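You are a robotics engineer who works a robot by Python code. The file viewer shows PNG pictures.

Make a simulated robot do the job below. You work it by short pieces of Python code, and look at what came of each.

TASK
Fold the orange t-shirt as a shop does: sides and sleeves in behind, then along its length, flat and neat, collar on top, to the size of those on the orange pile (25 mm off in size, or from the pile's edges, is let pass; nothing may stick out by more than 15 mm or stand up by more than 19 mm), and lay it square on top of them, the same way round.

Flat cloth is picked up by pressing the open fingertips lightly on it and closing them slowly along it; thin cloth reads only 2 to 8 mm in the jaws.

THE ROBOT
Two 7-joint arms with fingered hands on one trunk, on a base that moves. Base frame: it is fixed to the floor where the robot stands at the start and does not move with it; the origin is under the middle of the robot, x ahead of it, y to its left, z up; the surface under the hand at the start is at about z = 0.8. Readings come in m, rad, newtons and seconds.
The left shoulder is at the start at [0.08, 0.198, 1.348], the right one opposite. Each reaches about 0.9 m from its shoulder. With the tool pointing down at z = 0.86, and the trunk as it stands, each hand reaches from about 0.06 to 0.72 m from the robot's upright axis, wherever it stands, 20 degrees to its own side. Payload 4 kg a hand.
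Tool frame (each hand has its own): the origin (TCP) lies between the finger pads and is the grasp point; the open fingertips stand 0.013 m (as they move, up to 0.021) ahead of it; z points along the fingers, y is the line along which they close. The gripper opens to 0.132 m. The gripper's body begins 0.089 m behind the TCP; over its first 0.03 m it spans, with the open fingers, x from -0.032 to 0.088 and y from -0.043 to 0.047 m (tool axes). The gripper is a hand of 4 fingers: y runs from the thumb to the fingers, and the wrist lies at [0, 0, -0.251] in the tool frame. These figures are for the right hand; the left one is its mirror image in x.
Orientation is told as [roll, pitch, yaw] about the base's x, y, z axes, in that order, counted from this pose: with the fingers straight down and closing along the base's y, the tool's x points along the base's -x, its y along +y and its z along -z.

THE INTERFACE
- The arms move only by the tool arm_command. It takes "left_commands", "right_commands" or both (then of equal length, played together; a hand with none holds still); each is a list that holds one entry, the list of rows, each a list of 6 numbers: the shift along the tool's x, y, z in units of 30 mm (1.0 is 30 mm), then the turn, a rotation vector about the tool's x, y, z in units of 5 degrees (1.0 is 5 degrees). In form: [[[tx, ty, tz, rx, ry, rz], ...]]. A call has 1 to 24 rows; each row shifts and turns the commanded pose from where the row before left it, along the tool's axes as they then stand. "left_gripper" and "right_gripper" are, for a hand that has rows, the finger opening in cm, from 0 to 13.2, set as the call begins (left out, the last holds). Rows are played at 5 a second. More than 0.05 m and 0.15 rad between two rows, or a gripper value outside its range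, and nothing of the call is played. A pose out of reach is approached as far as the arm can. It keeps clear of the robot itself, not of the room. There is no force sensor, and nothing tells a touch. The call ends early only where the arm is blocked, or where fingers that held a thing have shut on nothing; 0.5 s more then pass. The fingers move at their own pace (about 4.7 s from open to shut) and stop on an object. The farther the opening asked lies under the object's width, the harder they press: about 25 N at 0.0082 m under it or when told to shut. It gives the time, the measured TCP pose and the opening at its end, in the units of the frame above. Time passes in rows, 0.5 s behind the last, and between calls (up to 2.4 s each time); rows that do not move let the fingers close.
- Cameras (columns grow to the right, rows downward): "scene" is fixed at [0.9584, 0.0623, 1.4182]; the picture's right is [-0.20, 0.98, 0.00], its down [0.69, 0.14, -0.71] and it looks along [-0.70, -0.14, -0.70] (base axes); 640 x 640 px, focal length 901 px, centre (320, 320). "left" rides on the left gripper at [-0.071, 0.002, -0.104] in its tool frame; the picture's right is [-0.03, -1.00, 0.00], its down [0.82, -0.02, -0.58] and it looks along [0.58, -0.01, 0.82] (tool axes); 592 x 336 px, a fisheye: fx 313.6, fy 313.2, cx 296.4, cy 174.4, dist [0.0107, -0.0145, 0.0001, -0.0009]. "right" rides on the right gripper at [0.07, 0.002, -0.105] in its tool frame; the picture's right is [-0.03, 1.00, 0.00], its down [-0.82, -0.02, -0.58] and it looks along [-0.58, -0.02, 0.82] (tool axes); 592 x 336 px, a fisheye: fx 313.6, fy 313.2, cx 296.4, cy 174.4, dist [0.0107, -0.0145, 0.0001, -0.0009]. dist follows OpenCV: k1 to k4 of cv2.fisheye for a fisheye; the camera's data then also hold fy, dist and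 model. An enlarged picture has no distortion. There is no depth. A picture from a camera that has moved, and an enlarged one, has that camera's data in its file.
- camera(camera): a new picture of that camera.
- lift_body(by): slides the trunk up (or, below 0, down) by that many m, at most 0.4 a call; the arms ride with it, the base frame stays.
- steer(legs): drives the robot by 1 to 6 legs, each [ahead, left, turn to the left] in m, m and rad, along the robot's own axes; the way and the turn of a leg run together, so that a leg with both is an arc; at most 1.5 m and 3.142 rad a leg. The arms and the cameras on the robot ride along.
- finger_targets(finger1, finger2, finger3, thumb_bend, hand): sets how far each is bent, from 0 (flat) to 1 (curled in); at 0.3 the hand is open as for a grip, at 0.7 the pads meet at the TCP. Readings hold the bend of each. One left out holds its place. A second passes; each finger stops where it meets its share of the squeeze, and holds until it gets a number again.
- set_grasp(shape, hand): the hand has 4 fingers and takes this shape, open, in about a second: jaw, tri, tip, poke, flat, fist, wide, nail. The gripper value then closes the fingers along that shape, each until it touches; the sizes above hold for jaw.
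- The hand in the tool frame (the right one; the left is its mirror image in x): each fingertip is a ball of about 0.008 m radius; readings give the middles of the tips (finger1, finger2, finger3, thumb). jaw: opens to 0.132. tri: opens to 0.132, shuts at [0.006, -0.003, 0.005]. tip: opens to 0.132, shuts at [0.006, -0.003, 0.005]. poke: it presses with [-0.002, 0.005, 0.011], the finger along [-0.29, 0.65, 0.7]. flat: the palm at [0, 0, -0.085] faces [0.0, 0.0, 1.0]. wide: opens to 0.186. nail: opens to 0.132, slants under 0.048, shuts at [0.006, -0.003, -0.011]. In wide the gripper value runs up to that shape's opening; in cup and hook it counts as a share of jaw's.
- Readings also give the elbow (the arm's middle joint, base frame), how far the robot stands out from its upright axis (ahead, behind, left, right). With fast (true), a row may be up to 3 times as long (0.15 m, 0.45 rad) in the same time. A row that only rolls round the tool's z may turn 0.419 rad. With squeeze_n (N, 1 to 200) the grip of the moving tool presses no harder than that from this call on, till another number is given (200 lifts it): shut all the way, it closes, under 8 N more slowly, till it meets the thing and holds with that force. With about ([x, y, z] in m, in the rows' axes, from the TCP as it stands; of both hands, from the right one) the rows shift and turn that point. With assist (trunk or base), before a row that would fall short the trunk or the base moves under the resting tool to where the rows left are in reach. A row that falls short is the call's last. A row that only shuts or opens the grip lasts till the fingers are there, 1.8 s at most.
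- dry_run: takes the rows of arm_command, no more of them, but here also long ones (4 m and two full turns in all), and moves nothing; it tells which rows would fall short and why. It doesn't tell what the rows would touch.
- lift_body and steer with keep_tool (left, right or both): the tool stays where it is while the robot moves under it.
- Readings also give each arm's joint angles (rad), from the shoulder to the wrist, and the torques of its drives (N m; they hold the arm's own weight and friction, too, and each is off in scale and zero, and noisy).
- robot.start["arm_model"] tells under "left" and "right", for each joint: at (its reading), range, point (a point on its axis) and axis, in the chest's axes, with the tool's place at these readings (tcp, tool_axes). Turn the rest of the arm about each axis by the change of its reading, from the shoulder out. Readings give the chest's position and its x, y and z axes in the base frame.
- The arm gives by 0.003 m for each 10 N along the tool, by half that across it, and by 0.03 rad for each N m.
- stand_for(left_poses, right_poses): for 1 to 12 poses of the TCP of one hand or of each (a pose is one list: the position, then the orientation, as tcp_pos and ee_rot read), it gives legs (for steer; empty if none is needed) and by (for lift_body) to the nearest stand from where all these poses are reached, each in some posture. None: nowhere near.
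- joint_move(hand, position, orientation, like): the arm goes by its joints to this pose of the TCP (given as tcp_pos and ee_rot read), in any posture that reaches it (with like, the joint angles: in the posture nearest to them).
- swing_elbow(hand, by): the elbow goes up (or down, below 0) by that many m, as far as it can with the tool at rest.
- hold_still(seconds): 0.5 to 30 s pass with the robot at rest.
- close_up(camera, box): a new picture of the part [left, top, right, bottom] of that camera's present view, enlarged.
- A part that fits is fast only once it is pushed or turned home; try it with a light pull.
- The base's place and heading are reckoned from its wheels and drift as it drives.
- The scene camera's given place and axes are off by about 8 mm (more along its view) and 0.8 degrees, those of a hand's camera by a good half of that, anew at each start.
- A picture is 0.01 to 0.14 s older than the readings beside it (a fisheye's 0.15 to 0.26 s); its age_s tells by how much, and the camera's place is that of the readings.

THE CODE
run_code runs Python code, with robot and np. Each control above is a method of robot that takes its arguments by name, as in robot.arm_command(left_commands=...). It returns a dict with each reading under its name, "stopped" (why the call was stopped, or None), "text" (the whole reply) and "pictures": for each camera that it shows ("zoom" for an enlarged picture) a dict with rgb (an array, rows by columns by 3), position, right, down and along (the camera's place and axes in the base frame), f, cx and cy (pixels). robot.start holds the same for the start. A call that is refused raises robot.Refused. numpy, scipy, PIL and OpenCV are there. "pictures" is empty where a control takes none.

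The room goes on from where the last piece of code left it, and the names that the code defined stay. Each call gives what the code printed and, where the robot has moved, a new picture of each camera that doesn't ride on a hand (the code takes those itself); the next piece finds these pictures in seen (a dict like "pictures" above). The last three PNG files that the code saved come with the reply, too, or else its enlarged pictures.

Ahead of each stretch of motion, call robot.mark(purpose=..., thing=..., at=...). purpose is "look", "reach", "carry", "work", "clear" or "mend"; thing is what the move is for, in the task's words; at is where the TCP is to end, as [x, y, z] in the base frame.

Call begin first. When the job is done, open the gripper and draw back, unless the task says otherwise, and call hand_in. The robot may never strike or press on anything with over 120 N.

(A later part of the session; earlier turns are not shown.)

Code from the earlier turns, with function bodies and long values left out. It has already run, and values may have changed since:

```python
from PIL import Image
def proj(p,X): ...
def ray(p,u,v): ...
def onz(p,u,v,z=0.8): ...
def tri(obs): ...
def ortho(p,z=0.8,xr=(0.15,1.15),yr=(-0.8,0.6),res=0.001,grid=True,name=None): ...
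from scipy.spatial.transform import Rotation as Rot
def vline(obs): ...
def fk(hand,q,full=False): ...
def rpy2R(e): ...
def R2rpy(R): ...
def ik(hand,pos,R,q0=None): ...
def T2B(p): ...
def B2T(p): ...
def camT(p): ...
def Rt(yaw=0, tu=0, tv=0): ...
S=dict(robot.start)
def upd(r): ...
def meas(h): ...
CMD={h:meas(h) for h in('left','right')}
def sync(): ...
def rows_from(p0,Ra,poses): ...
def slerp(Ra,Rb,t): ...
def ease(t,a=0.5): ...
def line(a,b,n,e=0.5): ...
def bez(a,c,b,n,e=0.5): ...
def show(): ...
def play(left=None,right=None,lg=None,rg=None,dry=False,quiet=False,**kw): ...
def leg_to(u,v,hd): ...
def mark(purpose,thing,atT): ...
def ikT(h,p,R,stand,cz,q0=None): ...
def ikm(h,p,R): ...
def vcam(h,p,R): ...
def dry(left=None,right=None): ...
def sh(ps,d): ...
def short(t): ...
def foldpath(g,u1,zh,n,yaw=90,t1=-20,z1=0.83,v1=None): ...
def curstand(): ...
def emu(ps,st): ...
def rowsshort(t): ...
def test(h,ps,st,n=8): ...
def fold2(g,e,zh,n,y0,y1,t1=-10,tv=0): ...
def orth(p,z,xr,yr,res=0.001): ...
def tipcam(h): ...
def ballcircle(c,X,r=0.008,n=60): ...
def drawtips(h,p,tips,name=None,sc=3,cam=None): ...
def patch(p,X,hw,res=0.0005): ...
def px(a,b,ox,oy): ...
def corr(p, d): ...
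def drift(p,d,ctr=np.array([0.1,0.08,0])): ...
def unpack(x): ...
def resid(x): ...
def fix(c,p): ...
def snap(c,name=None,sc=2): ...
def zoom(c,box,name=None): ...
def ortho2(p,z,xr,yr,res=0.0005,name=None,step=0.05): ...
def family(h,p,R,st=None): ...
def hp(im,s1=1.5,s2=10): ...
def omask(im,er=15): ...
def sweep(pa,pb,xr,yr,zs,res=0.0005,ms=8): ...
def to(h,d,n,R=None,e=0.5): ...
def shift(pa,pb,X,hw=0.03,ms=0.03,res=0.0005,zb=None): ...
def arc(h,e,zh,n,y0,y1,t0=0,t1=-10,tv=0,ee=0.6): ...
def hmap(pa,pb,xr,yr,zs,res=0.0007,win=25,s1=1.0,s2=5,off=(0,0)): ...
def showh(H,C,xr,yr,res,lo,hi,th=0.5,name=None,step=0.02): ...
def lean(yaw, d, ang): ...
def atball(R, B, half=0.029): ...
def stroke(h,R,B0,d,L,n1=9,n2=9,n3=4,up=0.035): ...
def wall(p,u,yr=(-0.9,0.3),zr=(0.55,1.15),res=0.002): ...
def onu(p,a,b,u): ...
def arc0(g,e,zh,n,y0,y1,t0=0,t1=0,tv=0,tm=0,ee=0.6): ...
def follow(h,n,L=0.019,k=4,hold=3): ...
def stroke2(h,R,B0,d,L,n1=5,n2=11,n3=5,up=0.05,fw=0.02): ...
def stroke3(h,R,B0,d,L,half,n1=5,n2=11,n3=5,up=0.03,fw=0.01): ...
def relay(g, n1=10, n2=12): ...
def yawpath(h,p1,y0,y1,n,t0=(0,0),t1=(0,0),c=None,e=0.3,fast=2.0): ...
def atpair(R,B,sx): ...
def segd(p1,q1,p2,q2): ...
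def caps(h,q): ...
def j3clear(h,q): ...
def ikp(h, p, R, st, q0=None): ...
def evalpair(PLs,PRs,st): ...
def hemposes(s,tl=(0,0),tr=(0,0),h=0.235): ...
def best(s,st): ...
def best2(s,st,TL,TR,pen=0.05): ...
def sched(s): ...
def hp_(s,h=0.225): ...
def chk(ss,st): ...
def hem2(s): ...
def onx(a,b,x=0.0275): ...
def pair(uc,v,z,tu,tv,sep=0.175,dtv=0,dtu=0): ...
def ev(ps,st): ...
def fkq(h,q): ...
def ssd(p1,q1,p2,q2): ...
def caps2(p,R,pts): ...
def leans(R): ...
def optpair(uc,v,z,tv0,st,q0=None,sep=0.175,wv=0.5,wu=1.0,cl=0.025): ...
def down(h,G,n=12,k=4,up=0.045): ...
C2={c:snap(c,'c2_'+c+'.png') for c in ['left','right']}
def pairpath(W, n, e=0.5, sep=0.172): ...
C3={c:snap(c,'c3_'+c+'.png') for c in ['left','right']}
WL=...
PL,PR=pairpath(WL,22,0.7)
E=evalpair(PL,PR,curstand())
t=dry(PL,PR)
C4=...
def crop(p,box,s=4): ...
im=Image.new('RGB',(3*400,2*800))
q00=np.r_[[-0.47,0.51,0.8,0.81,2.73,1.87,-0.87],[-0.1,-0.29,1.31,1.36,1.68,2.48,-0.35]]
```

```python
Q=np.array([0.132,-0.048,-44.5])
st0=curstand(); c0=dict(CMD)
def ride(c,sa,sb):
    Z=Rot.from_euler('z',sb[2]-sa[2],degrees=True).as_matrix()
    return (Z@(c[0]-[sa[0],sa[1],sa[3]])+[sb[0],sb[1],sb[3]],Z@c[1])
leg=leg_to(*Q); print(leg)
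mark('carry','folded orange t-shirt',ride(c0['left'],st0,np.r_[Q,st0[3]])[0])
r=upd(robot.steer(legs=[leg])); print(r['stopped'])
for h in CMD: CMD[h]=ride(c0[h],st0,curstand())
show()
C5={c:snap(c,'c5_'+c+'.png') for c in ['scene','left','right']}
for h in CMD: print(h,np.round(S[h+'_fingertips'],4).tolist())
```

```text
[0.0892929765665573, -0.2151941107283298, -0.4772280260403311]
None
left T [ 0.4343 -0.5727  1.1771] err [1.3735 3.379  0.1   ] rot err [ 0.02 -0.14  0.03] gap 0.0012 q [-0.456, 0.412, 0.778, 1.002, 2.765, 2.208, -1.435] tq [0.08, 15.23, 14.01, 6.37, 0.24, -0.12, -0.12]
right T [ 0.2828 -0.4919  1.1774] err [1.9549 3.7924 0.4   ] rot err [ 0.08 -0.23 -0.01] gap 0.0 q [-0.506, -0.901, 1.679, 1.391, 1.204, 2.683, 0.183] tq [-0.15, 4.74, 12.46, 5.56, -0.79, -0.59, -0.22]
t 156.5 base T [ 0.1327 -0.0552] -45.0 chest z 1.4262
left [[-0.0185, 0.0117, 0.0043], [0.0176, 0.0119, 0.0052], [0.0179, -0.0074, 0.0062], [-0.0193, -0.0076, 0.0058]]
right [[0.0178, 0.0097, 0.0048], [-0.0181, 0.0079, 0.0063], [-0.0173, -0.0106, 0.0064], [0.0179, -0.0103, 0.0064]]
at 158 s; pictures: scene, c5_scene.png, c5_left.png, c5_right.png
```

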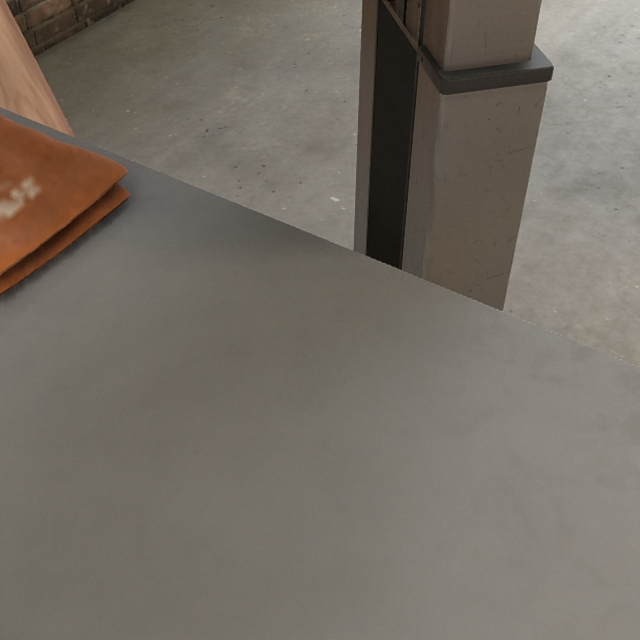

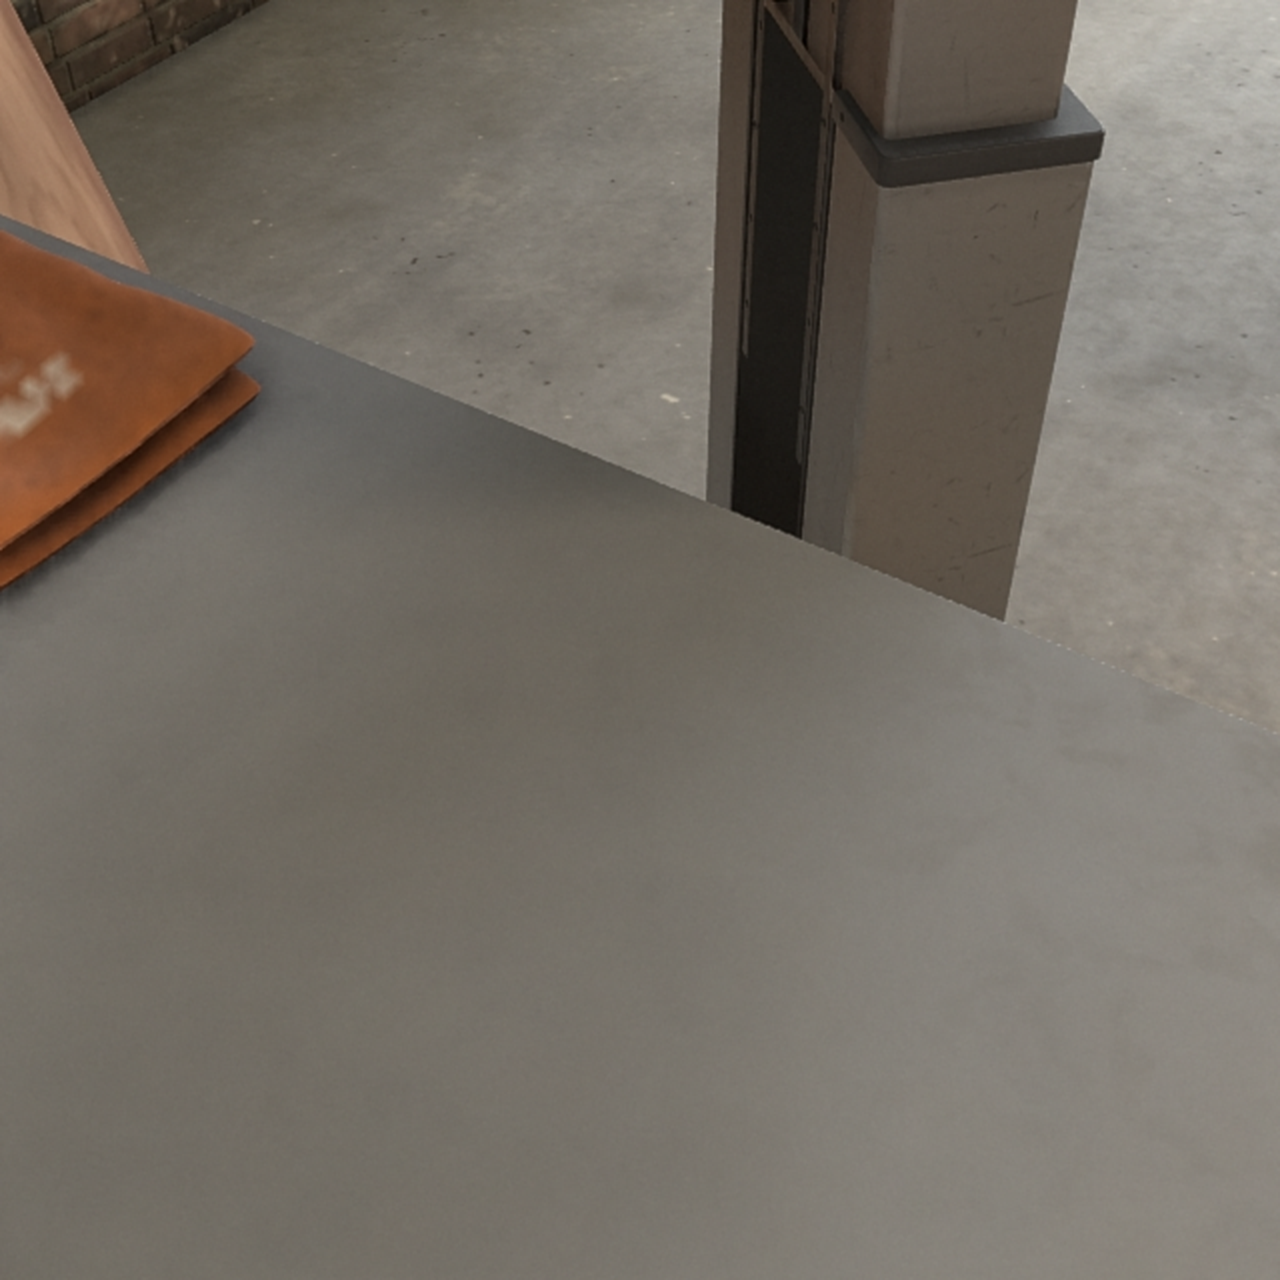

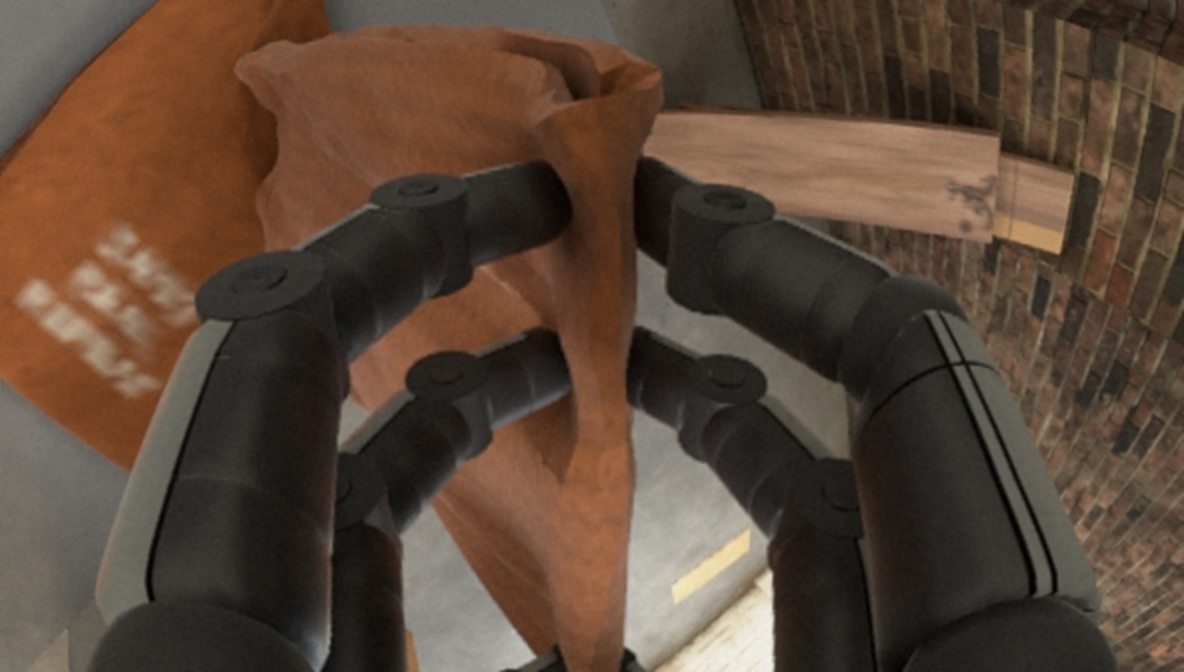

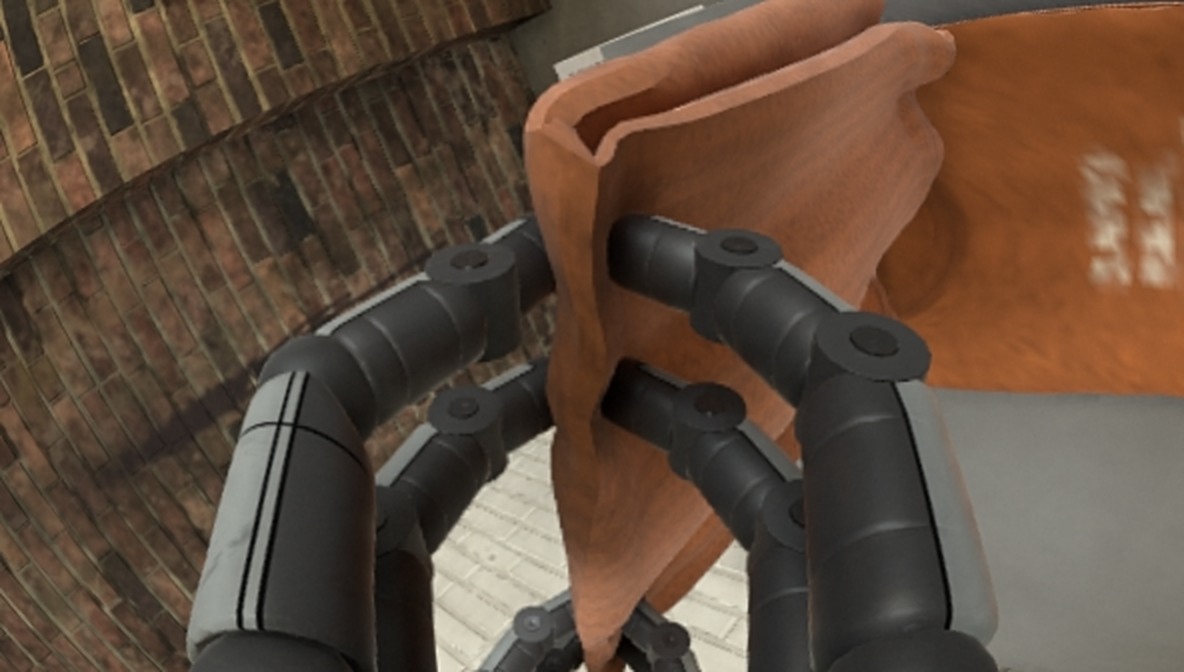

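```python
sync()
zl=zoom('left',[220,10,380,170]); zr=zoom('right',[220,10,380,170])
im=Image.new('RGB',(1184,592)); im.paste(Image.fromarray(zl['rgb']),(0,0)); im.paste(Image.fromarray(zr['rgb']),(592,0)); im.save('z.png')
a=ortho2(C5['left'],0.834,(0.20,0.62),(-0.66,-0.18),res=0.0006); b=ortho2(C5['right'],0.834,(0.20,0.62),(-0.66,-0.18),res=0.0006); c=ortho2(C5['scene'],0.834,(0.20,0.62),(-0.66,-0.18),res=0.0006)
im=Image.new('RGB',(a.size[0]*2,a.size[1])); im.paste(a,(0,0)); im.paste(b,(a.size[0],0)); im.save('o1.png'); c.save('o2.png')
print(a.size)
```

```text
(801, 700)
at 159 s; pictures: z.png, o1.png, o2.png
```

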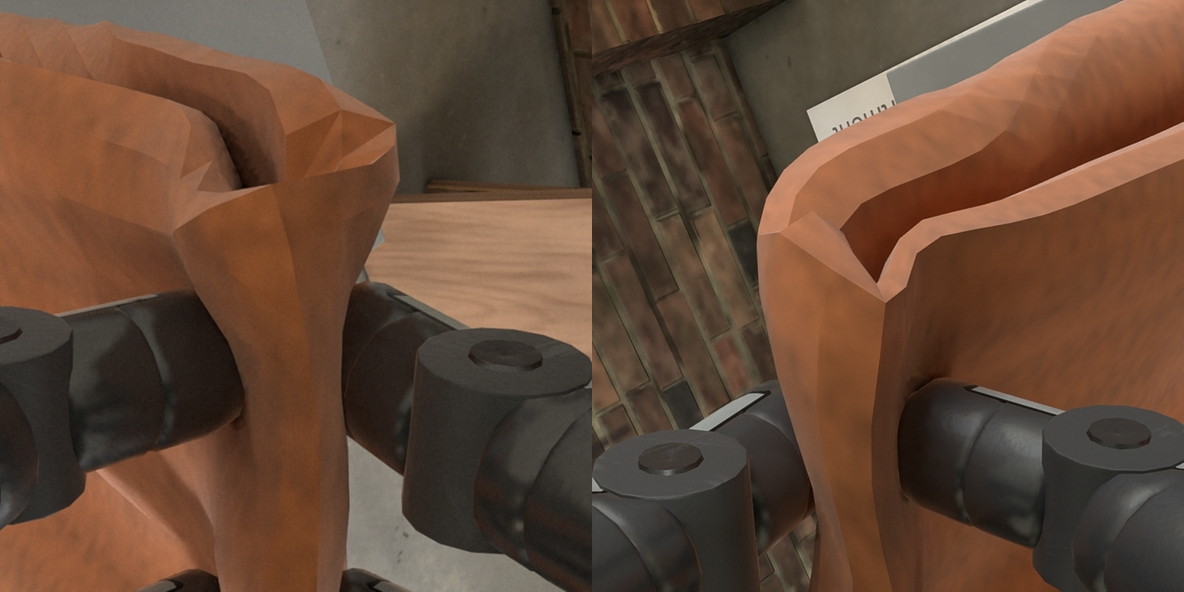

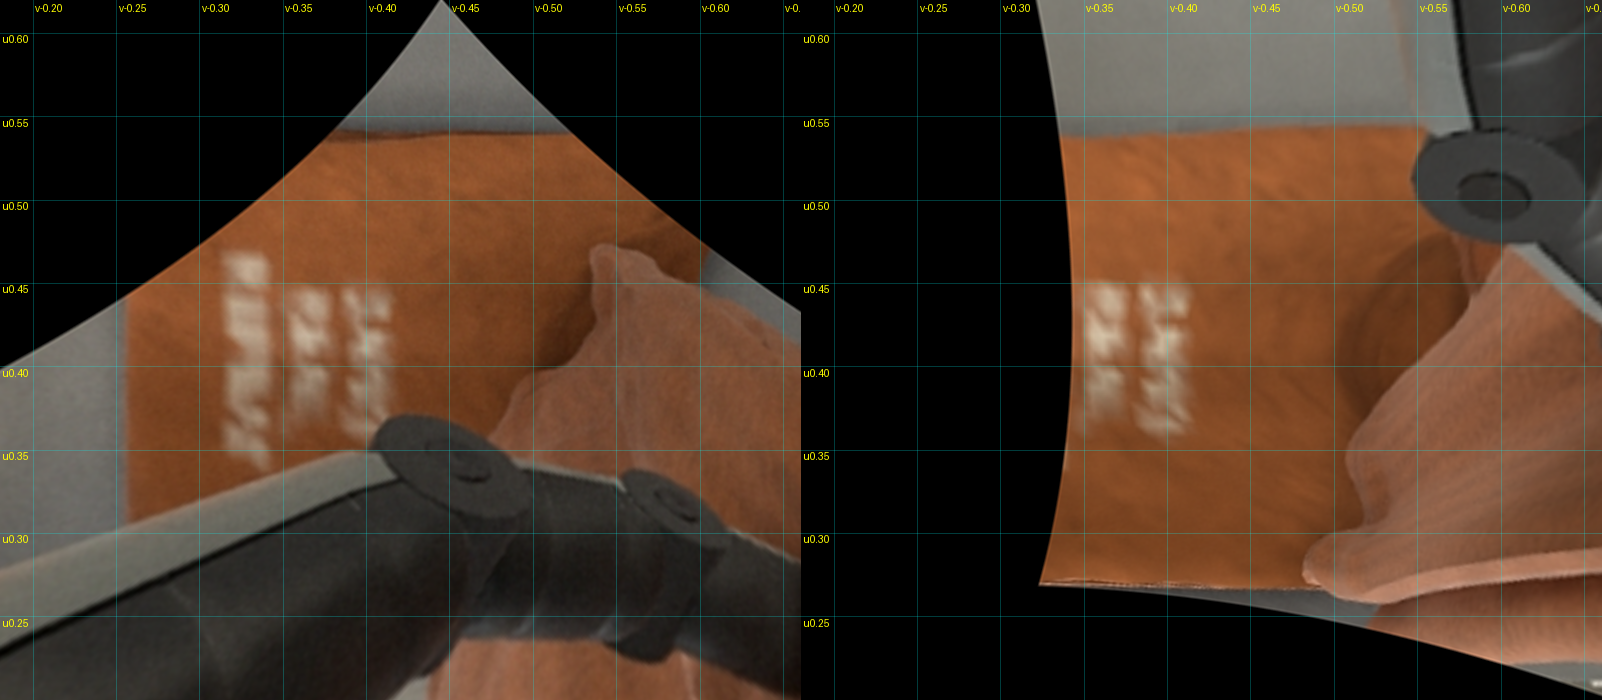

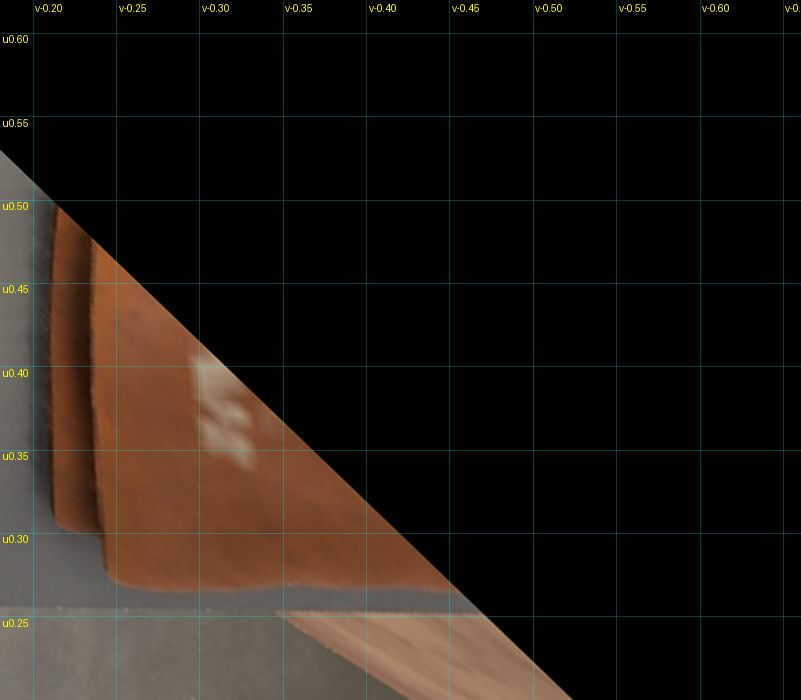

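```python
st=curstand(); cL,cR=CMD['left'],CMD['right']; cen=(cL[0]+cR[0])/2; d=cL[0]-cR[0]; yw=np.degrees(np.arctan2(d[1],d[0])); print(cen,yw,np.linalg.norm(d))
Z=Rot.from_euler('z',-yw,degrees=True).as_matrix(); print(leans(Z@cL[1]),leans(Z@cR[1]))
q=np.r_[S['left_joint angles'],S['right_joint angles']]
for uc,v,z,tv0 in[(0.406,-0.65,1.172,-35),(0.406,-0.65,1.135,-35),(0.406,-0.515,1.12,-35),(0.406,-0.405,1.03,-35),(0.406,-0.32,0.94,-35),(0.406,-0.285,0.885,-35),(0.406,-0.271,0.855,-35)]:
    q,c,i=optpair(uc,v,z,tv0,st,q,sep=0.172); print(uc,v,z,c,i,q.round(2))
W1=[(*cen,yw,0,-32,8,-40),(0.385,-0.595,1.178,-13,0,-33,4,-38),(0.404,-0.645,1.170,-1.5,0,-34,0,-35),(0.406,-0.652,1.135,0,0,-34,0,-35)]
PL1,PR1=pairpath(W1,16,0.8)
print((evalpair(PL1,PR1,st)*1000).round(0).T); print(dry(PL1,PR1))
```

```text
[ 0.3585 -0.5323  1.1772] -28.058371235182957 0.17168048811673386
(np.float64(0.22652691362938315), np.float64(-31.913214141152856), np.float64(0.14697271610169635)) (np.float64(8.255963754715678), np.float64(-39.809208351979166), np.float64(0.04734533371382449))
0.406 -0.65 1.172 0.5 {'L': [(0, -35), (0, -35)], 'd': 58, 'j': [33, 37], 'e': np.float64(0.0)} [-0.49  0.66  0.55  0.85  2.76  1.77 -0.81 -0.03 -0.21  1.19  1.34  1.83  2.33 -0.27]
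0.406 -0.65 1.135 0.7 {'L': [(0, -34), (0, -35)], 'd': 57, 'j': [31, 39], 'e': np.float64(0.0)} [-0.49  0.73  0.25  1.06  2.76  1.75 -0.8  -0.03 -0.17  0.98  1.47  1.88  2.27 -0.21]
0.406 -0.515 1.12 0.2 {'L': [(0, -35), (0, -35)], 'd': 56, 'j': [47, 51], 'e': np.float64(0.0)} [-0.4   0.17  0.6   1.48  2.68  2.05 -0.99 -0.37 -0.35  0.85  1.85  1.44  2.64 -0.3 ]
0.406 -0.405 1.03 0.9 {'L': [(0, -34), (0, -35)], 'd': 45, 'j': [48, 85], 'e': np.float64(0.0)} [-0.28 -0.08  0.32  1.91  2.76  1.97 -1.07 -0.75 -0.53  0.74  1.85  1.47  2.53  0.24]
0.406 -0.32 0.94 5.2 {'L': [(1, -25), (1, -32)], 'd': 25, 'j': [46, 108], 'e': np.float64(0.0)} [-0.2  -0.11 -0.03  2.09  2.76  1.9  -1.16 -1.02 -0.56  0.68  1.66  1.68  2.37  0.77]
0.406 -0.285 0.885 9.0 {'L': [(0, -20), (3, -28)], 'd': 25, 'j': [47, 117], 'e': np.float64(0.0)} [-0.17 -0.09 -0.18  2.07  2.76  1.82 -1.17 -1.09 -0.59  0.73  1.5   1.93  2.12  1.09]
0.406 -0.271 0.855 10.8 {'L': [(0, -17), (4, -26)], 'd': 25, 'j': [46, 122], 'e': np.float64(0.0)} [-0.16 -0.1  -0.19  2.    2.76  1.76 -1.16 -1.12 -0.62  0.8   1.35  2.05  1.97  1.25]
[[ 0.  0.  0.  0.  0.  0.  0.  0.  0.  0.  0.  0.  0.  0.  0.  0.]
 [ 0.  0.  0.  0.  0.  0.  0.  0.  0.  0.  0.  0.  0.  0.  0.  0.]
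 [28. 30. 32. 36. 40. 44. 47. 51. 53. 54. 55. 56. 57. 57. 57. 57.]
 [41. 41. 41. 40. 40. 39. 39. 38. 37. 36. 35. 34. 34. 34. 34. 34.]
 [65. 62. 58. 53. 49. 46. 45. 46. 46. 47. 48. 48. 47. 46. 45. 45.]]
every row is in reach
at 159 s; pictures: scene
```

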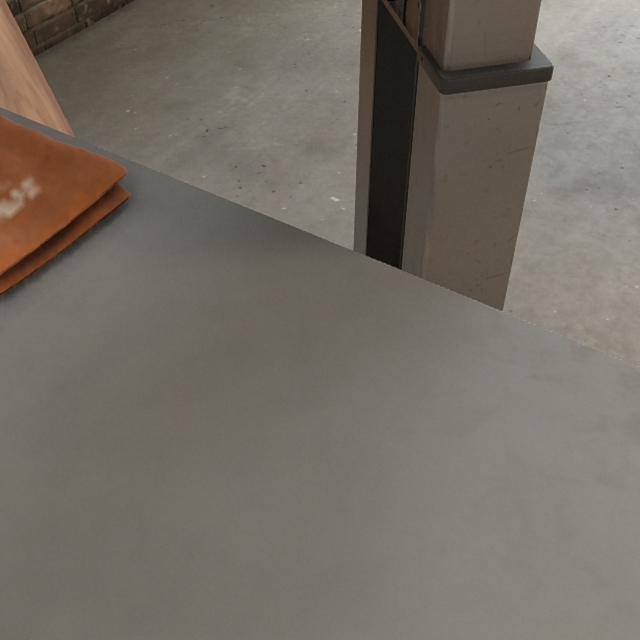

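```python
W1=[(*cen,yw,0,-32,8,-40),(0.385,-0.595,1.178,-13,0,-33,4,-38),(0.404,-0.645,1.171,-1.5,0,-33,0,-35),(0.4055,-0.652,1.141,0,0,-33,0,-35)]
PL1,PR1=pairpath(W1,16,0.8)
W2=[W1[-1],(0.4055,-0.58,1.132,0,0,-33,0,-35),(0.4055,-0.505,1.112,0,0,-33,0,-35),(0.4055,-0.405,1.03,0,0,-31,0,-34),(0.4055,-0.325,0.94,0,0,-23,1,-31),(0.4055,-0.29,0.885,0,0,-19,3,-27),(0.4055,-0.271,0.855,0,0,-16,4,-24)]
PL2,PR2=pairpath(W2,24,0.6)
print((evalpair(PL1[3::4]+PL2,PR1[3::4]+PR2,st)*1000).round(0).T)
t=dry(PL1[3::4]+PL2[1::2],PR1[3::4]+PR2[1::2]); print(t)
if 'every row' in t:
    mark('carry','folded orange t-shirt',PL1[-1][0])
    r=play(PL1,PR1,squeeze_n=21); print(r['stopped'])
    C6={c:snap(c,'c6_'+c+'.png') for c in ['left','right']}
    for h in CMD: print(h,np.round(S[h+'_fingertips'],4).tolist())
```

```text
[[  0.   0.   0.   0.   0.   0.   0.   0.   0.   0.   0.   0.   0.   0.   0.   0.   0.   0.   0.   0.   0.   0.   0.   0.   0.   0.   0.   0.]
 [  0.   0.   0.   0.   0.   0.   0.   0.   0.   0.   0.   0.   0.   0.   0.   0.   0.   0.   0.   0.   0.   0.   0.   0.   0.   0.   0.   0.]
 [ 36.  50.  55.  56.  56.  56.  55.  55.  55.  54.  53.  53.  51.  50.  48.  45.  42.  38.  34.  30.  27.  25.  25.  27.  28.  30.  31.  32.]
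 [ 40.  38.  34.  33.  35.  37.  39.  41.  43.  45.  47.  48.  49.  50.  49.  48.  47.  45.  43.  42.  40.  38.  37.  35.  34.  34.  33.  33.]
 [ 53.  46.  49.  46.  45.  44.  43.  43.  43.  44.  47.  51.  56.  62.  70.  77.  85.  93.  99. 105. 110. 113. 116. 118. 120. 121. 121. 122.]]
every row is in reach
left T [ 0.4917 -0.6499  1.1418] err [0.2457 2.1272 0.8   ] rot err [-0.29  0.11 -0.08] gap 0.0012 q [-0.497, 0.648, 0.511, 0.855, 2.766, 1.747, -0.805] tq [0.69, 18.08, 14.15, 7.02, 0.05, -0.51, 0.1]
right T [ 0.3203 -0.6498  1.1418] err [0.766  2.2213 0.8   ] rot err [-0.18  0.23 -0.08] gap 0.0 q [-0.031, -0.354, 1.3, 1.258, 1.943, 2.161, -0.112] tq [0.1, 10.87, 13.42, 5.57, -0.52, -0.6, -0.29]
t 162.6 base T [ 0.1327 -0.0549] -45.0 chest z 1.4238
None
left [[-0.0185, 0.0117, 0.0043], [0.0174, 0.0103, 0.004], [0.0183, -0.0079, 0.0049], [-0.0177, -0.0083, 0.0059]]
right [[0.0178, 0.0097, 0.0048], [-0.0188, 0.0073, 0.0053], [-0.0173, -0.0106, 0.0064], [0.0193, -0.0107, 0.0054]]
at 163 s; pictures: scene, c6_left.png, c6_right.png
```

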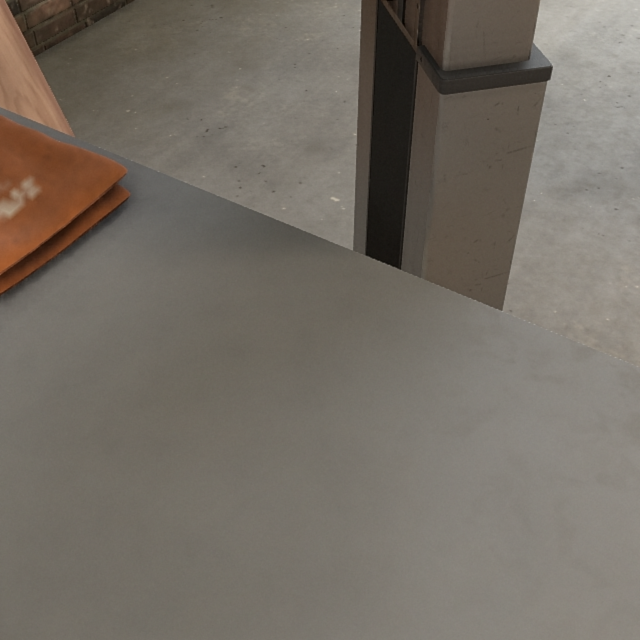

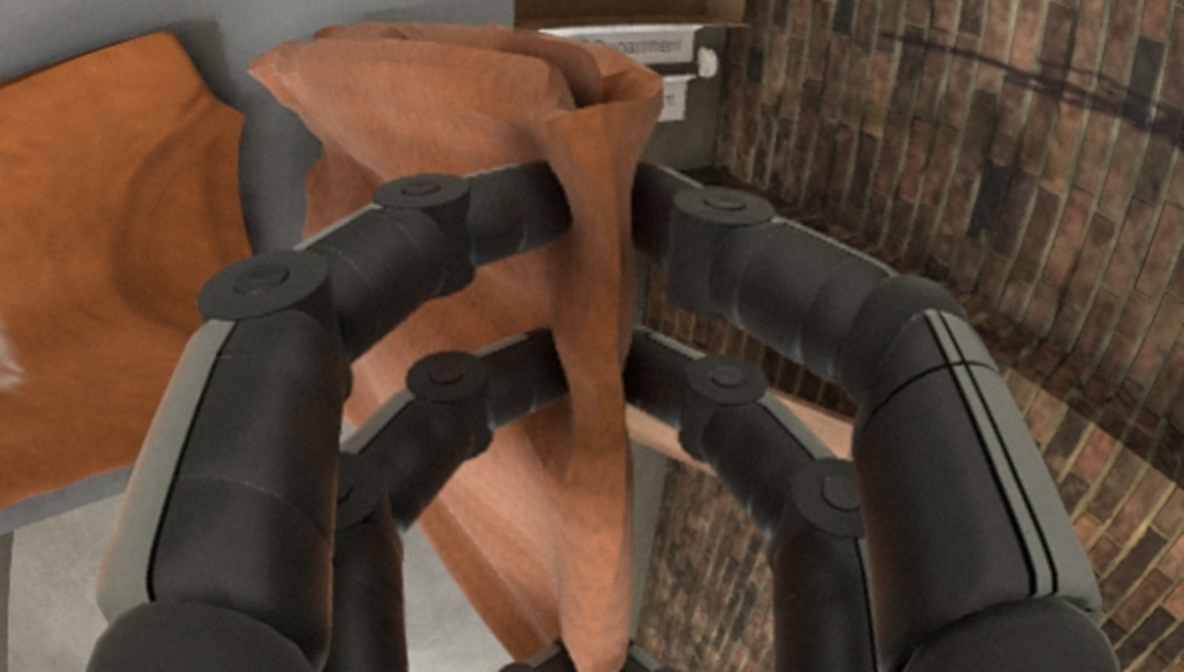

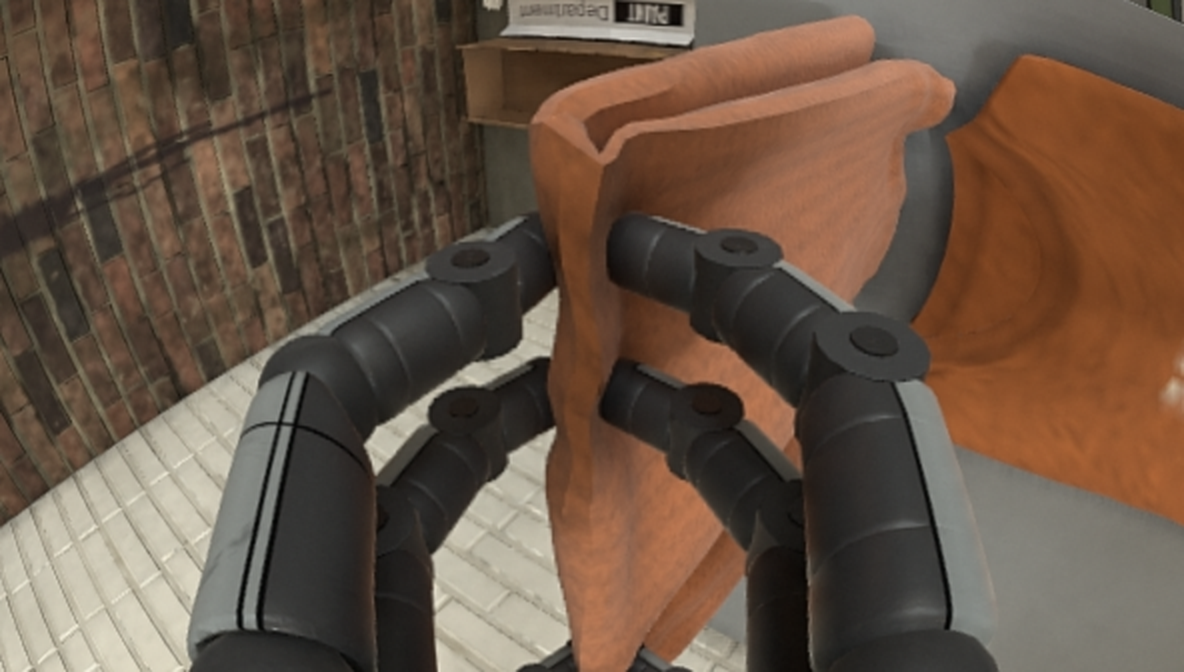

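```python
for z in(0.815,0.83,0.845):
    print(z,'hem far',onz(C6['left'],250/2,70/2,z).round(3),'hem near',onz(C6['right'],954/2,90/2,z).round(3),'sh near',onz(C6['right'],868/2,20/2,z).round(3),'sh far',onz(C6['left'],320/2,30/2,z).round(3))
print('pile neck far',tri([(C6['left'],244/2,117/2),(C6['right'],915/2,318/2)]))
print('pile sh far',onz(C6['left'],168/2,32/2,0.832),'neck far',onz(C6['left'],244/2,117/2,0.834),'sh near',onz(C6['right'],1023/2,55/2,0.832),'neck near',onz(C6['right'],946/2,135/2,0.834))
a=ortho2(C6['left'],0.834,(0.20,0.62),(-0.76,-0.36),res=0.0006); b=ortho2(C6['right'],0.834,(0.20,0.62),(-0.76,-0.36),res=0.0006)
im=Image.new('RGB',(a.size[0]*2,a.size[1])); im.paste(a,(0,0)); im.paste(b,(a.size[0],0)); im.save('o1.png')
zl=zoom('left',[110,0,290,180]); zr=zoom('right',[330,0,510,180])
im=Image.new('RGB',(1184,592)); im.paste(Image.fromarray(zl['rgb']),(0,0)); im.paste(Image.fromarray(zr['rgb']),(592,0)); im.save('z.png')
```

```text
0.815 hem far [ 0.503 -0.618  0.815] hem near [ 0.303 -0.609  0.815] sh near [ 0.27  -0.669  0.815] sh far [ 0.519 -0.665  0.815]
0.83 hem far [ 0.505 -0.617  0.83 ] hem near [ 0.301 -0.608  0.83 ] sh near [ 0.269 -0.666  0.83 ] sh far [ 0.521 -0.663  0.83 ]
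0.845 hem far [ 0.507 -0.617  0.845] hem near [ 0.299 -0.607  0.845] sh near [ 0.268 -0.663  0.845] sh far [ 0.522 -0.66   0.845]
pile neck far (array([ 0.4725, -0.6064,  0.8046]), [np.float64(0.004156547523774687), np.float64(0.0041565475237748725)])
pile sh far [ 0.5396 -0.572   0.832 ] neck far [ 0.4782 -0.6094  0.834 ] sh near [ 0.2691 -0.5698  0.832 ] neck near [ 0.3291 -0.6084  0.834 ]
at 163 s; pictures: o1.png, z.png
```

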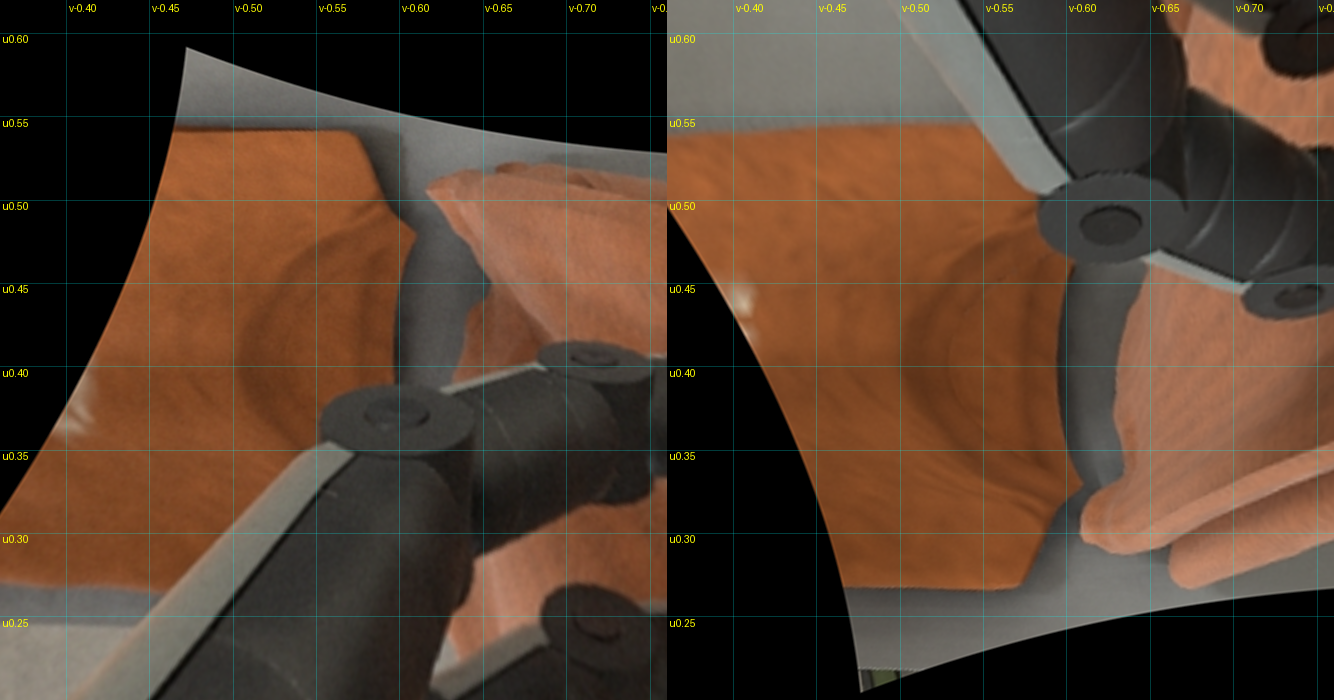

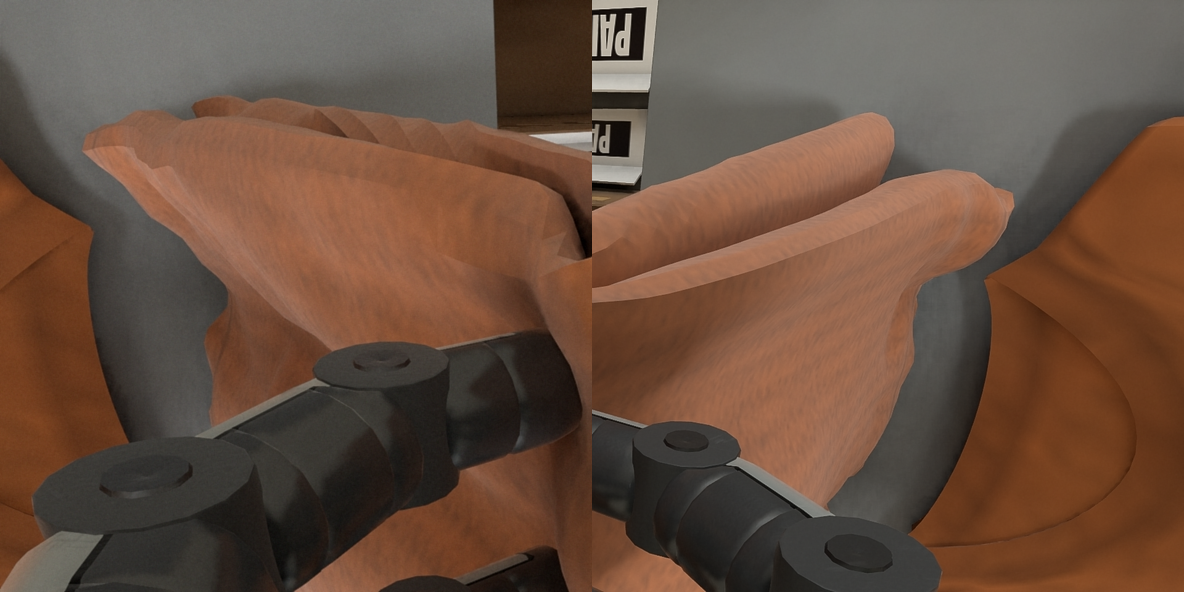

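```python
st=curstand()
W2=[(0.4055,-0.652,1.141,0,0,-33,0,-35),(0.4055,-0.628,1.119,0,0,-33,0,-35),(0.4055,-0.57,1.112,0,0,-33,0,-35),(0.4055,-0.50,1.100,0,0,-33,0,-35),(0.4055,-0.405,1.032,0,0,-31,0,-34),(0.4055,-0.328,0.945,0,0,-23,1,-31),(0.4055,-0.295,0.895,0,0,-19,2,-27)]
PL2,PR2=pairpath(W2,24,0.55)
E=evalpair(PL2,PR2,st); print((E*1000).round(0).T)
t=dry(PL2,PR2); print(t)
if 'every row' in t and E[:,2].min()>0.018:
    mark('carry','folded orange t-shirt onto the orange pile',[0.4915,-0.272,0.856])
    r=play(PL2,PR2); print(r['stopped'])
    C7={c:snap(c,'c7_'+c+'.png') for c in ['left','right']}
    for h in CMD: print(h,np.round(S[h+'_fingertips'],4).tolist())
```

```text
[[  0.   0.   0.   0.   0.   0.   0.   0.   0.   0.   0.   0.   0.   0.   0.   0.   0.   0.   0.   0.   0.   0.   0.   0.]
 [  0.   0.   0.   0.   0.   0.   0.   0.   0.   0.   0.   0.   0.   0.   0.   0.   0.   0.   0.   0.   0.   0.   0.   0.]
 [ 56.  56.  55.  55.  55.  54.  54.  53.  52.  51.  50.  48.  45.  42.  39.  36.  32.  29.  27.  25.  25.  25.  25.  26.]
 [ 35.  36.  38.  40.  42.  44.  46.  48.  49.  49.  50.  49.  48.  47.  45.  44.  43.  41.  40.  39.  38.  37.  36.  36.]
 [ 44.  43.  42.  41.  42.  43.  45.  48.  52.  57.  63.  70.  78.  85.  91.  97. 102. 106. 110. 112. 114. 116. 117. 117.]]
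every row is in reach
left T [ 0.4919 -0.2941  0.895 ] err [ 0.4198  0.8678 -0.    ] rot err [-0.42  0.17 -0.08] gap 0.0012 q [-0.192, -0.511, 0.684, 1.566, 2.791, 1.756, -1.134] tq [0.58, 4.52, 9.85, 6.28, -0.01, 0.0, -0.03]
right T [ 0.3203 -0.2927  0.8955] err [0.7728 2.2856 0.5   ] rot err [ 0.03  0.01 -0.02] gap 0.0 q [-1.059, -0.571, 0.672, 1.592, 1.885, 2.21, 0.981] tq [0.17, 3.68, 8.75, 5.42, -0.35, -0.15, -0.31]
t 169.4 base T [ 0.1327 -0.0549] -45.0 chest z 1.4231
None
left [[-0.0185, 0.0117, 0.0043], [0.0178, 0.0108, 0.005], [0.0183, -0.0079, 0.0049], [-0.0177, -0.0083, 0.0059]]
right [[0.0178, 0.0097, 0.0048], [-0.0188, 0.0073, 0.0053], [-0.0173, -0.0106, 0.0064], [0.0193, -0.0107, 0.0054]]
at 169 s; pictures: scene, c7_left.png, c7_right.png
```

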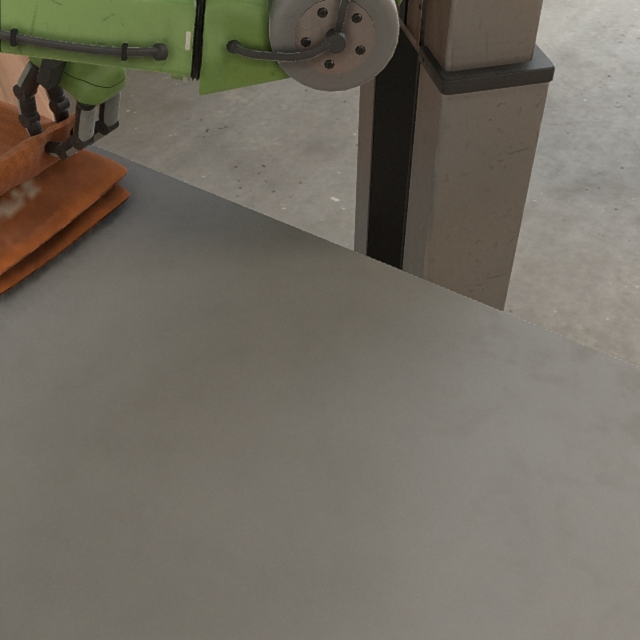

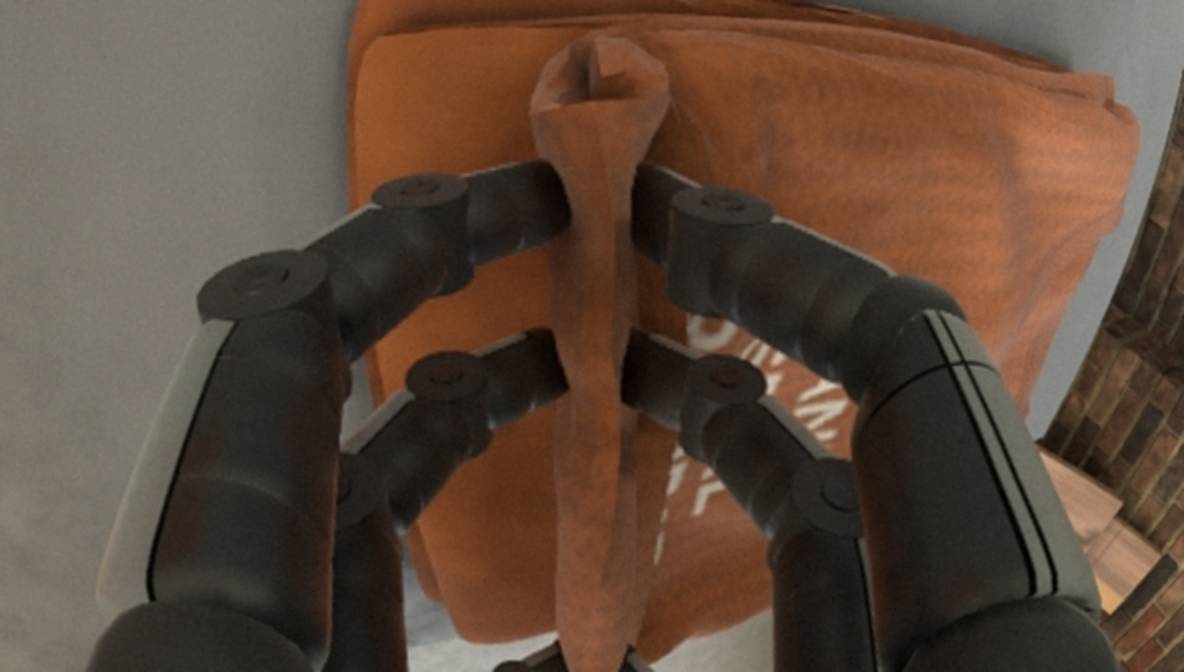

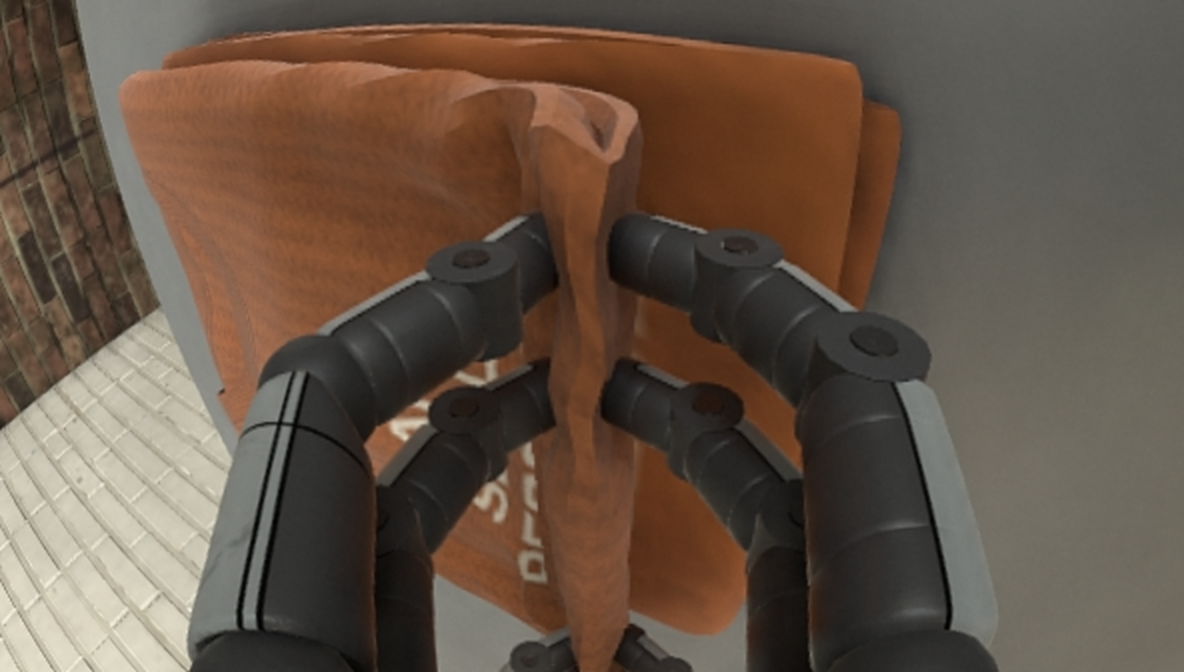

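```python
for nm,z in(('o1.png',0.834),('o2.png',0.85)):
    a=ortho2(C7['left'],z,(0.22,0.60),(-0.68,-0.20),res=0.0006); b=ortho2(C7['right'],z,(0.22,0.60),(-0.68,-0.20),res=0.0006)
    im=Image.new('RGB',(a.size[0]*2,a.size[1])); im.paste(a,(0,0)); im.paste(b,(a.size[0],0)); im.save(nm)
zl=zoom('left',[452,10,592,150]); zr=zoom('right',[40,0,180,140])
im=Image.new('RGB',(1184,592)); im.paste(Image.fromarray(zl['rgb']),(0,0)); im.paste(Image.fromarray(zr['rgb']),(592,0)); im.save('z.png')
print('pile fold near corner',tri([(C7['right'],858/2,64/2),(C7['left'],462/2,640/2)]))
print('pile fold far corner',tri([(C7['left'],372/2,38/2),(C7['right'],730/2,630/2)]))
```

```text
pile fold near corner (array([ 0.2687, -0.2539,  0.8291]), [np.float64(0.0005821592415810892), np.float64(0.000582159241581099)])
pile fold far corner (array([ 0.5364, -0.2568,  0.8279]), [np.float64(0.0038217323993505335), np.float64(0.003821732399350483)])
at 169 s; pictures: o1.png, o2.png, z.png
```

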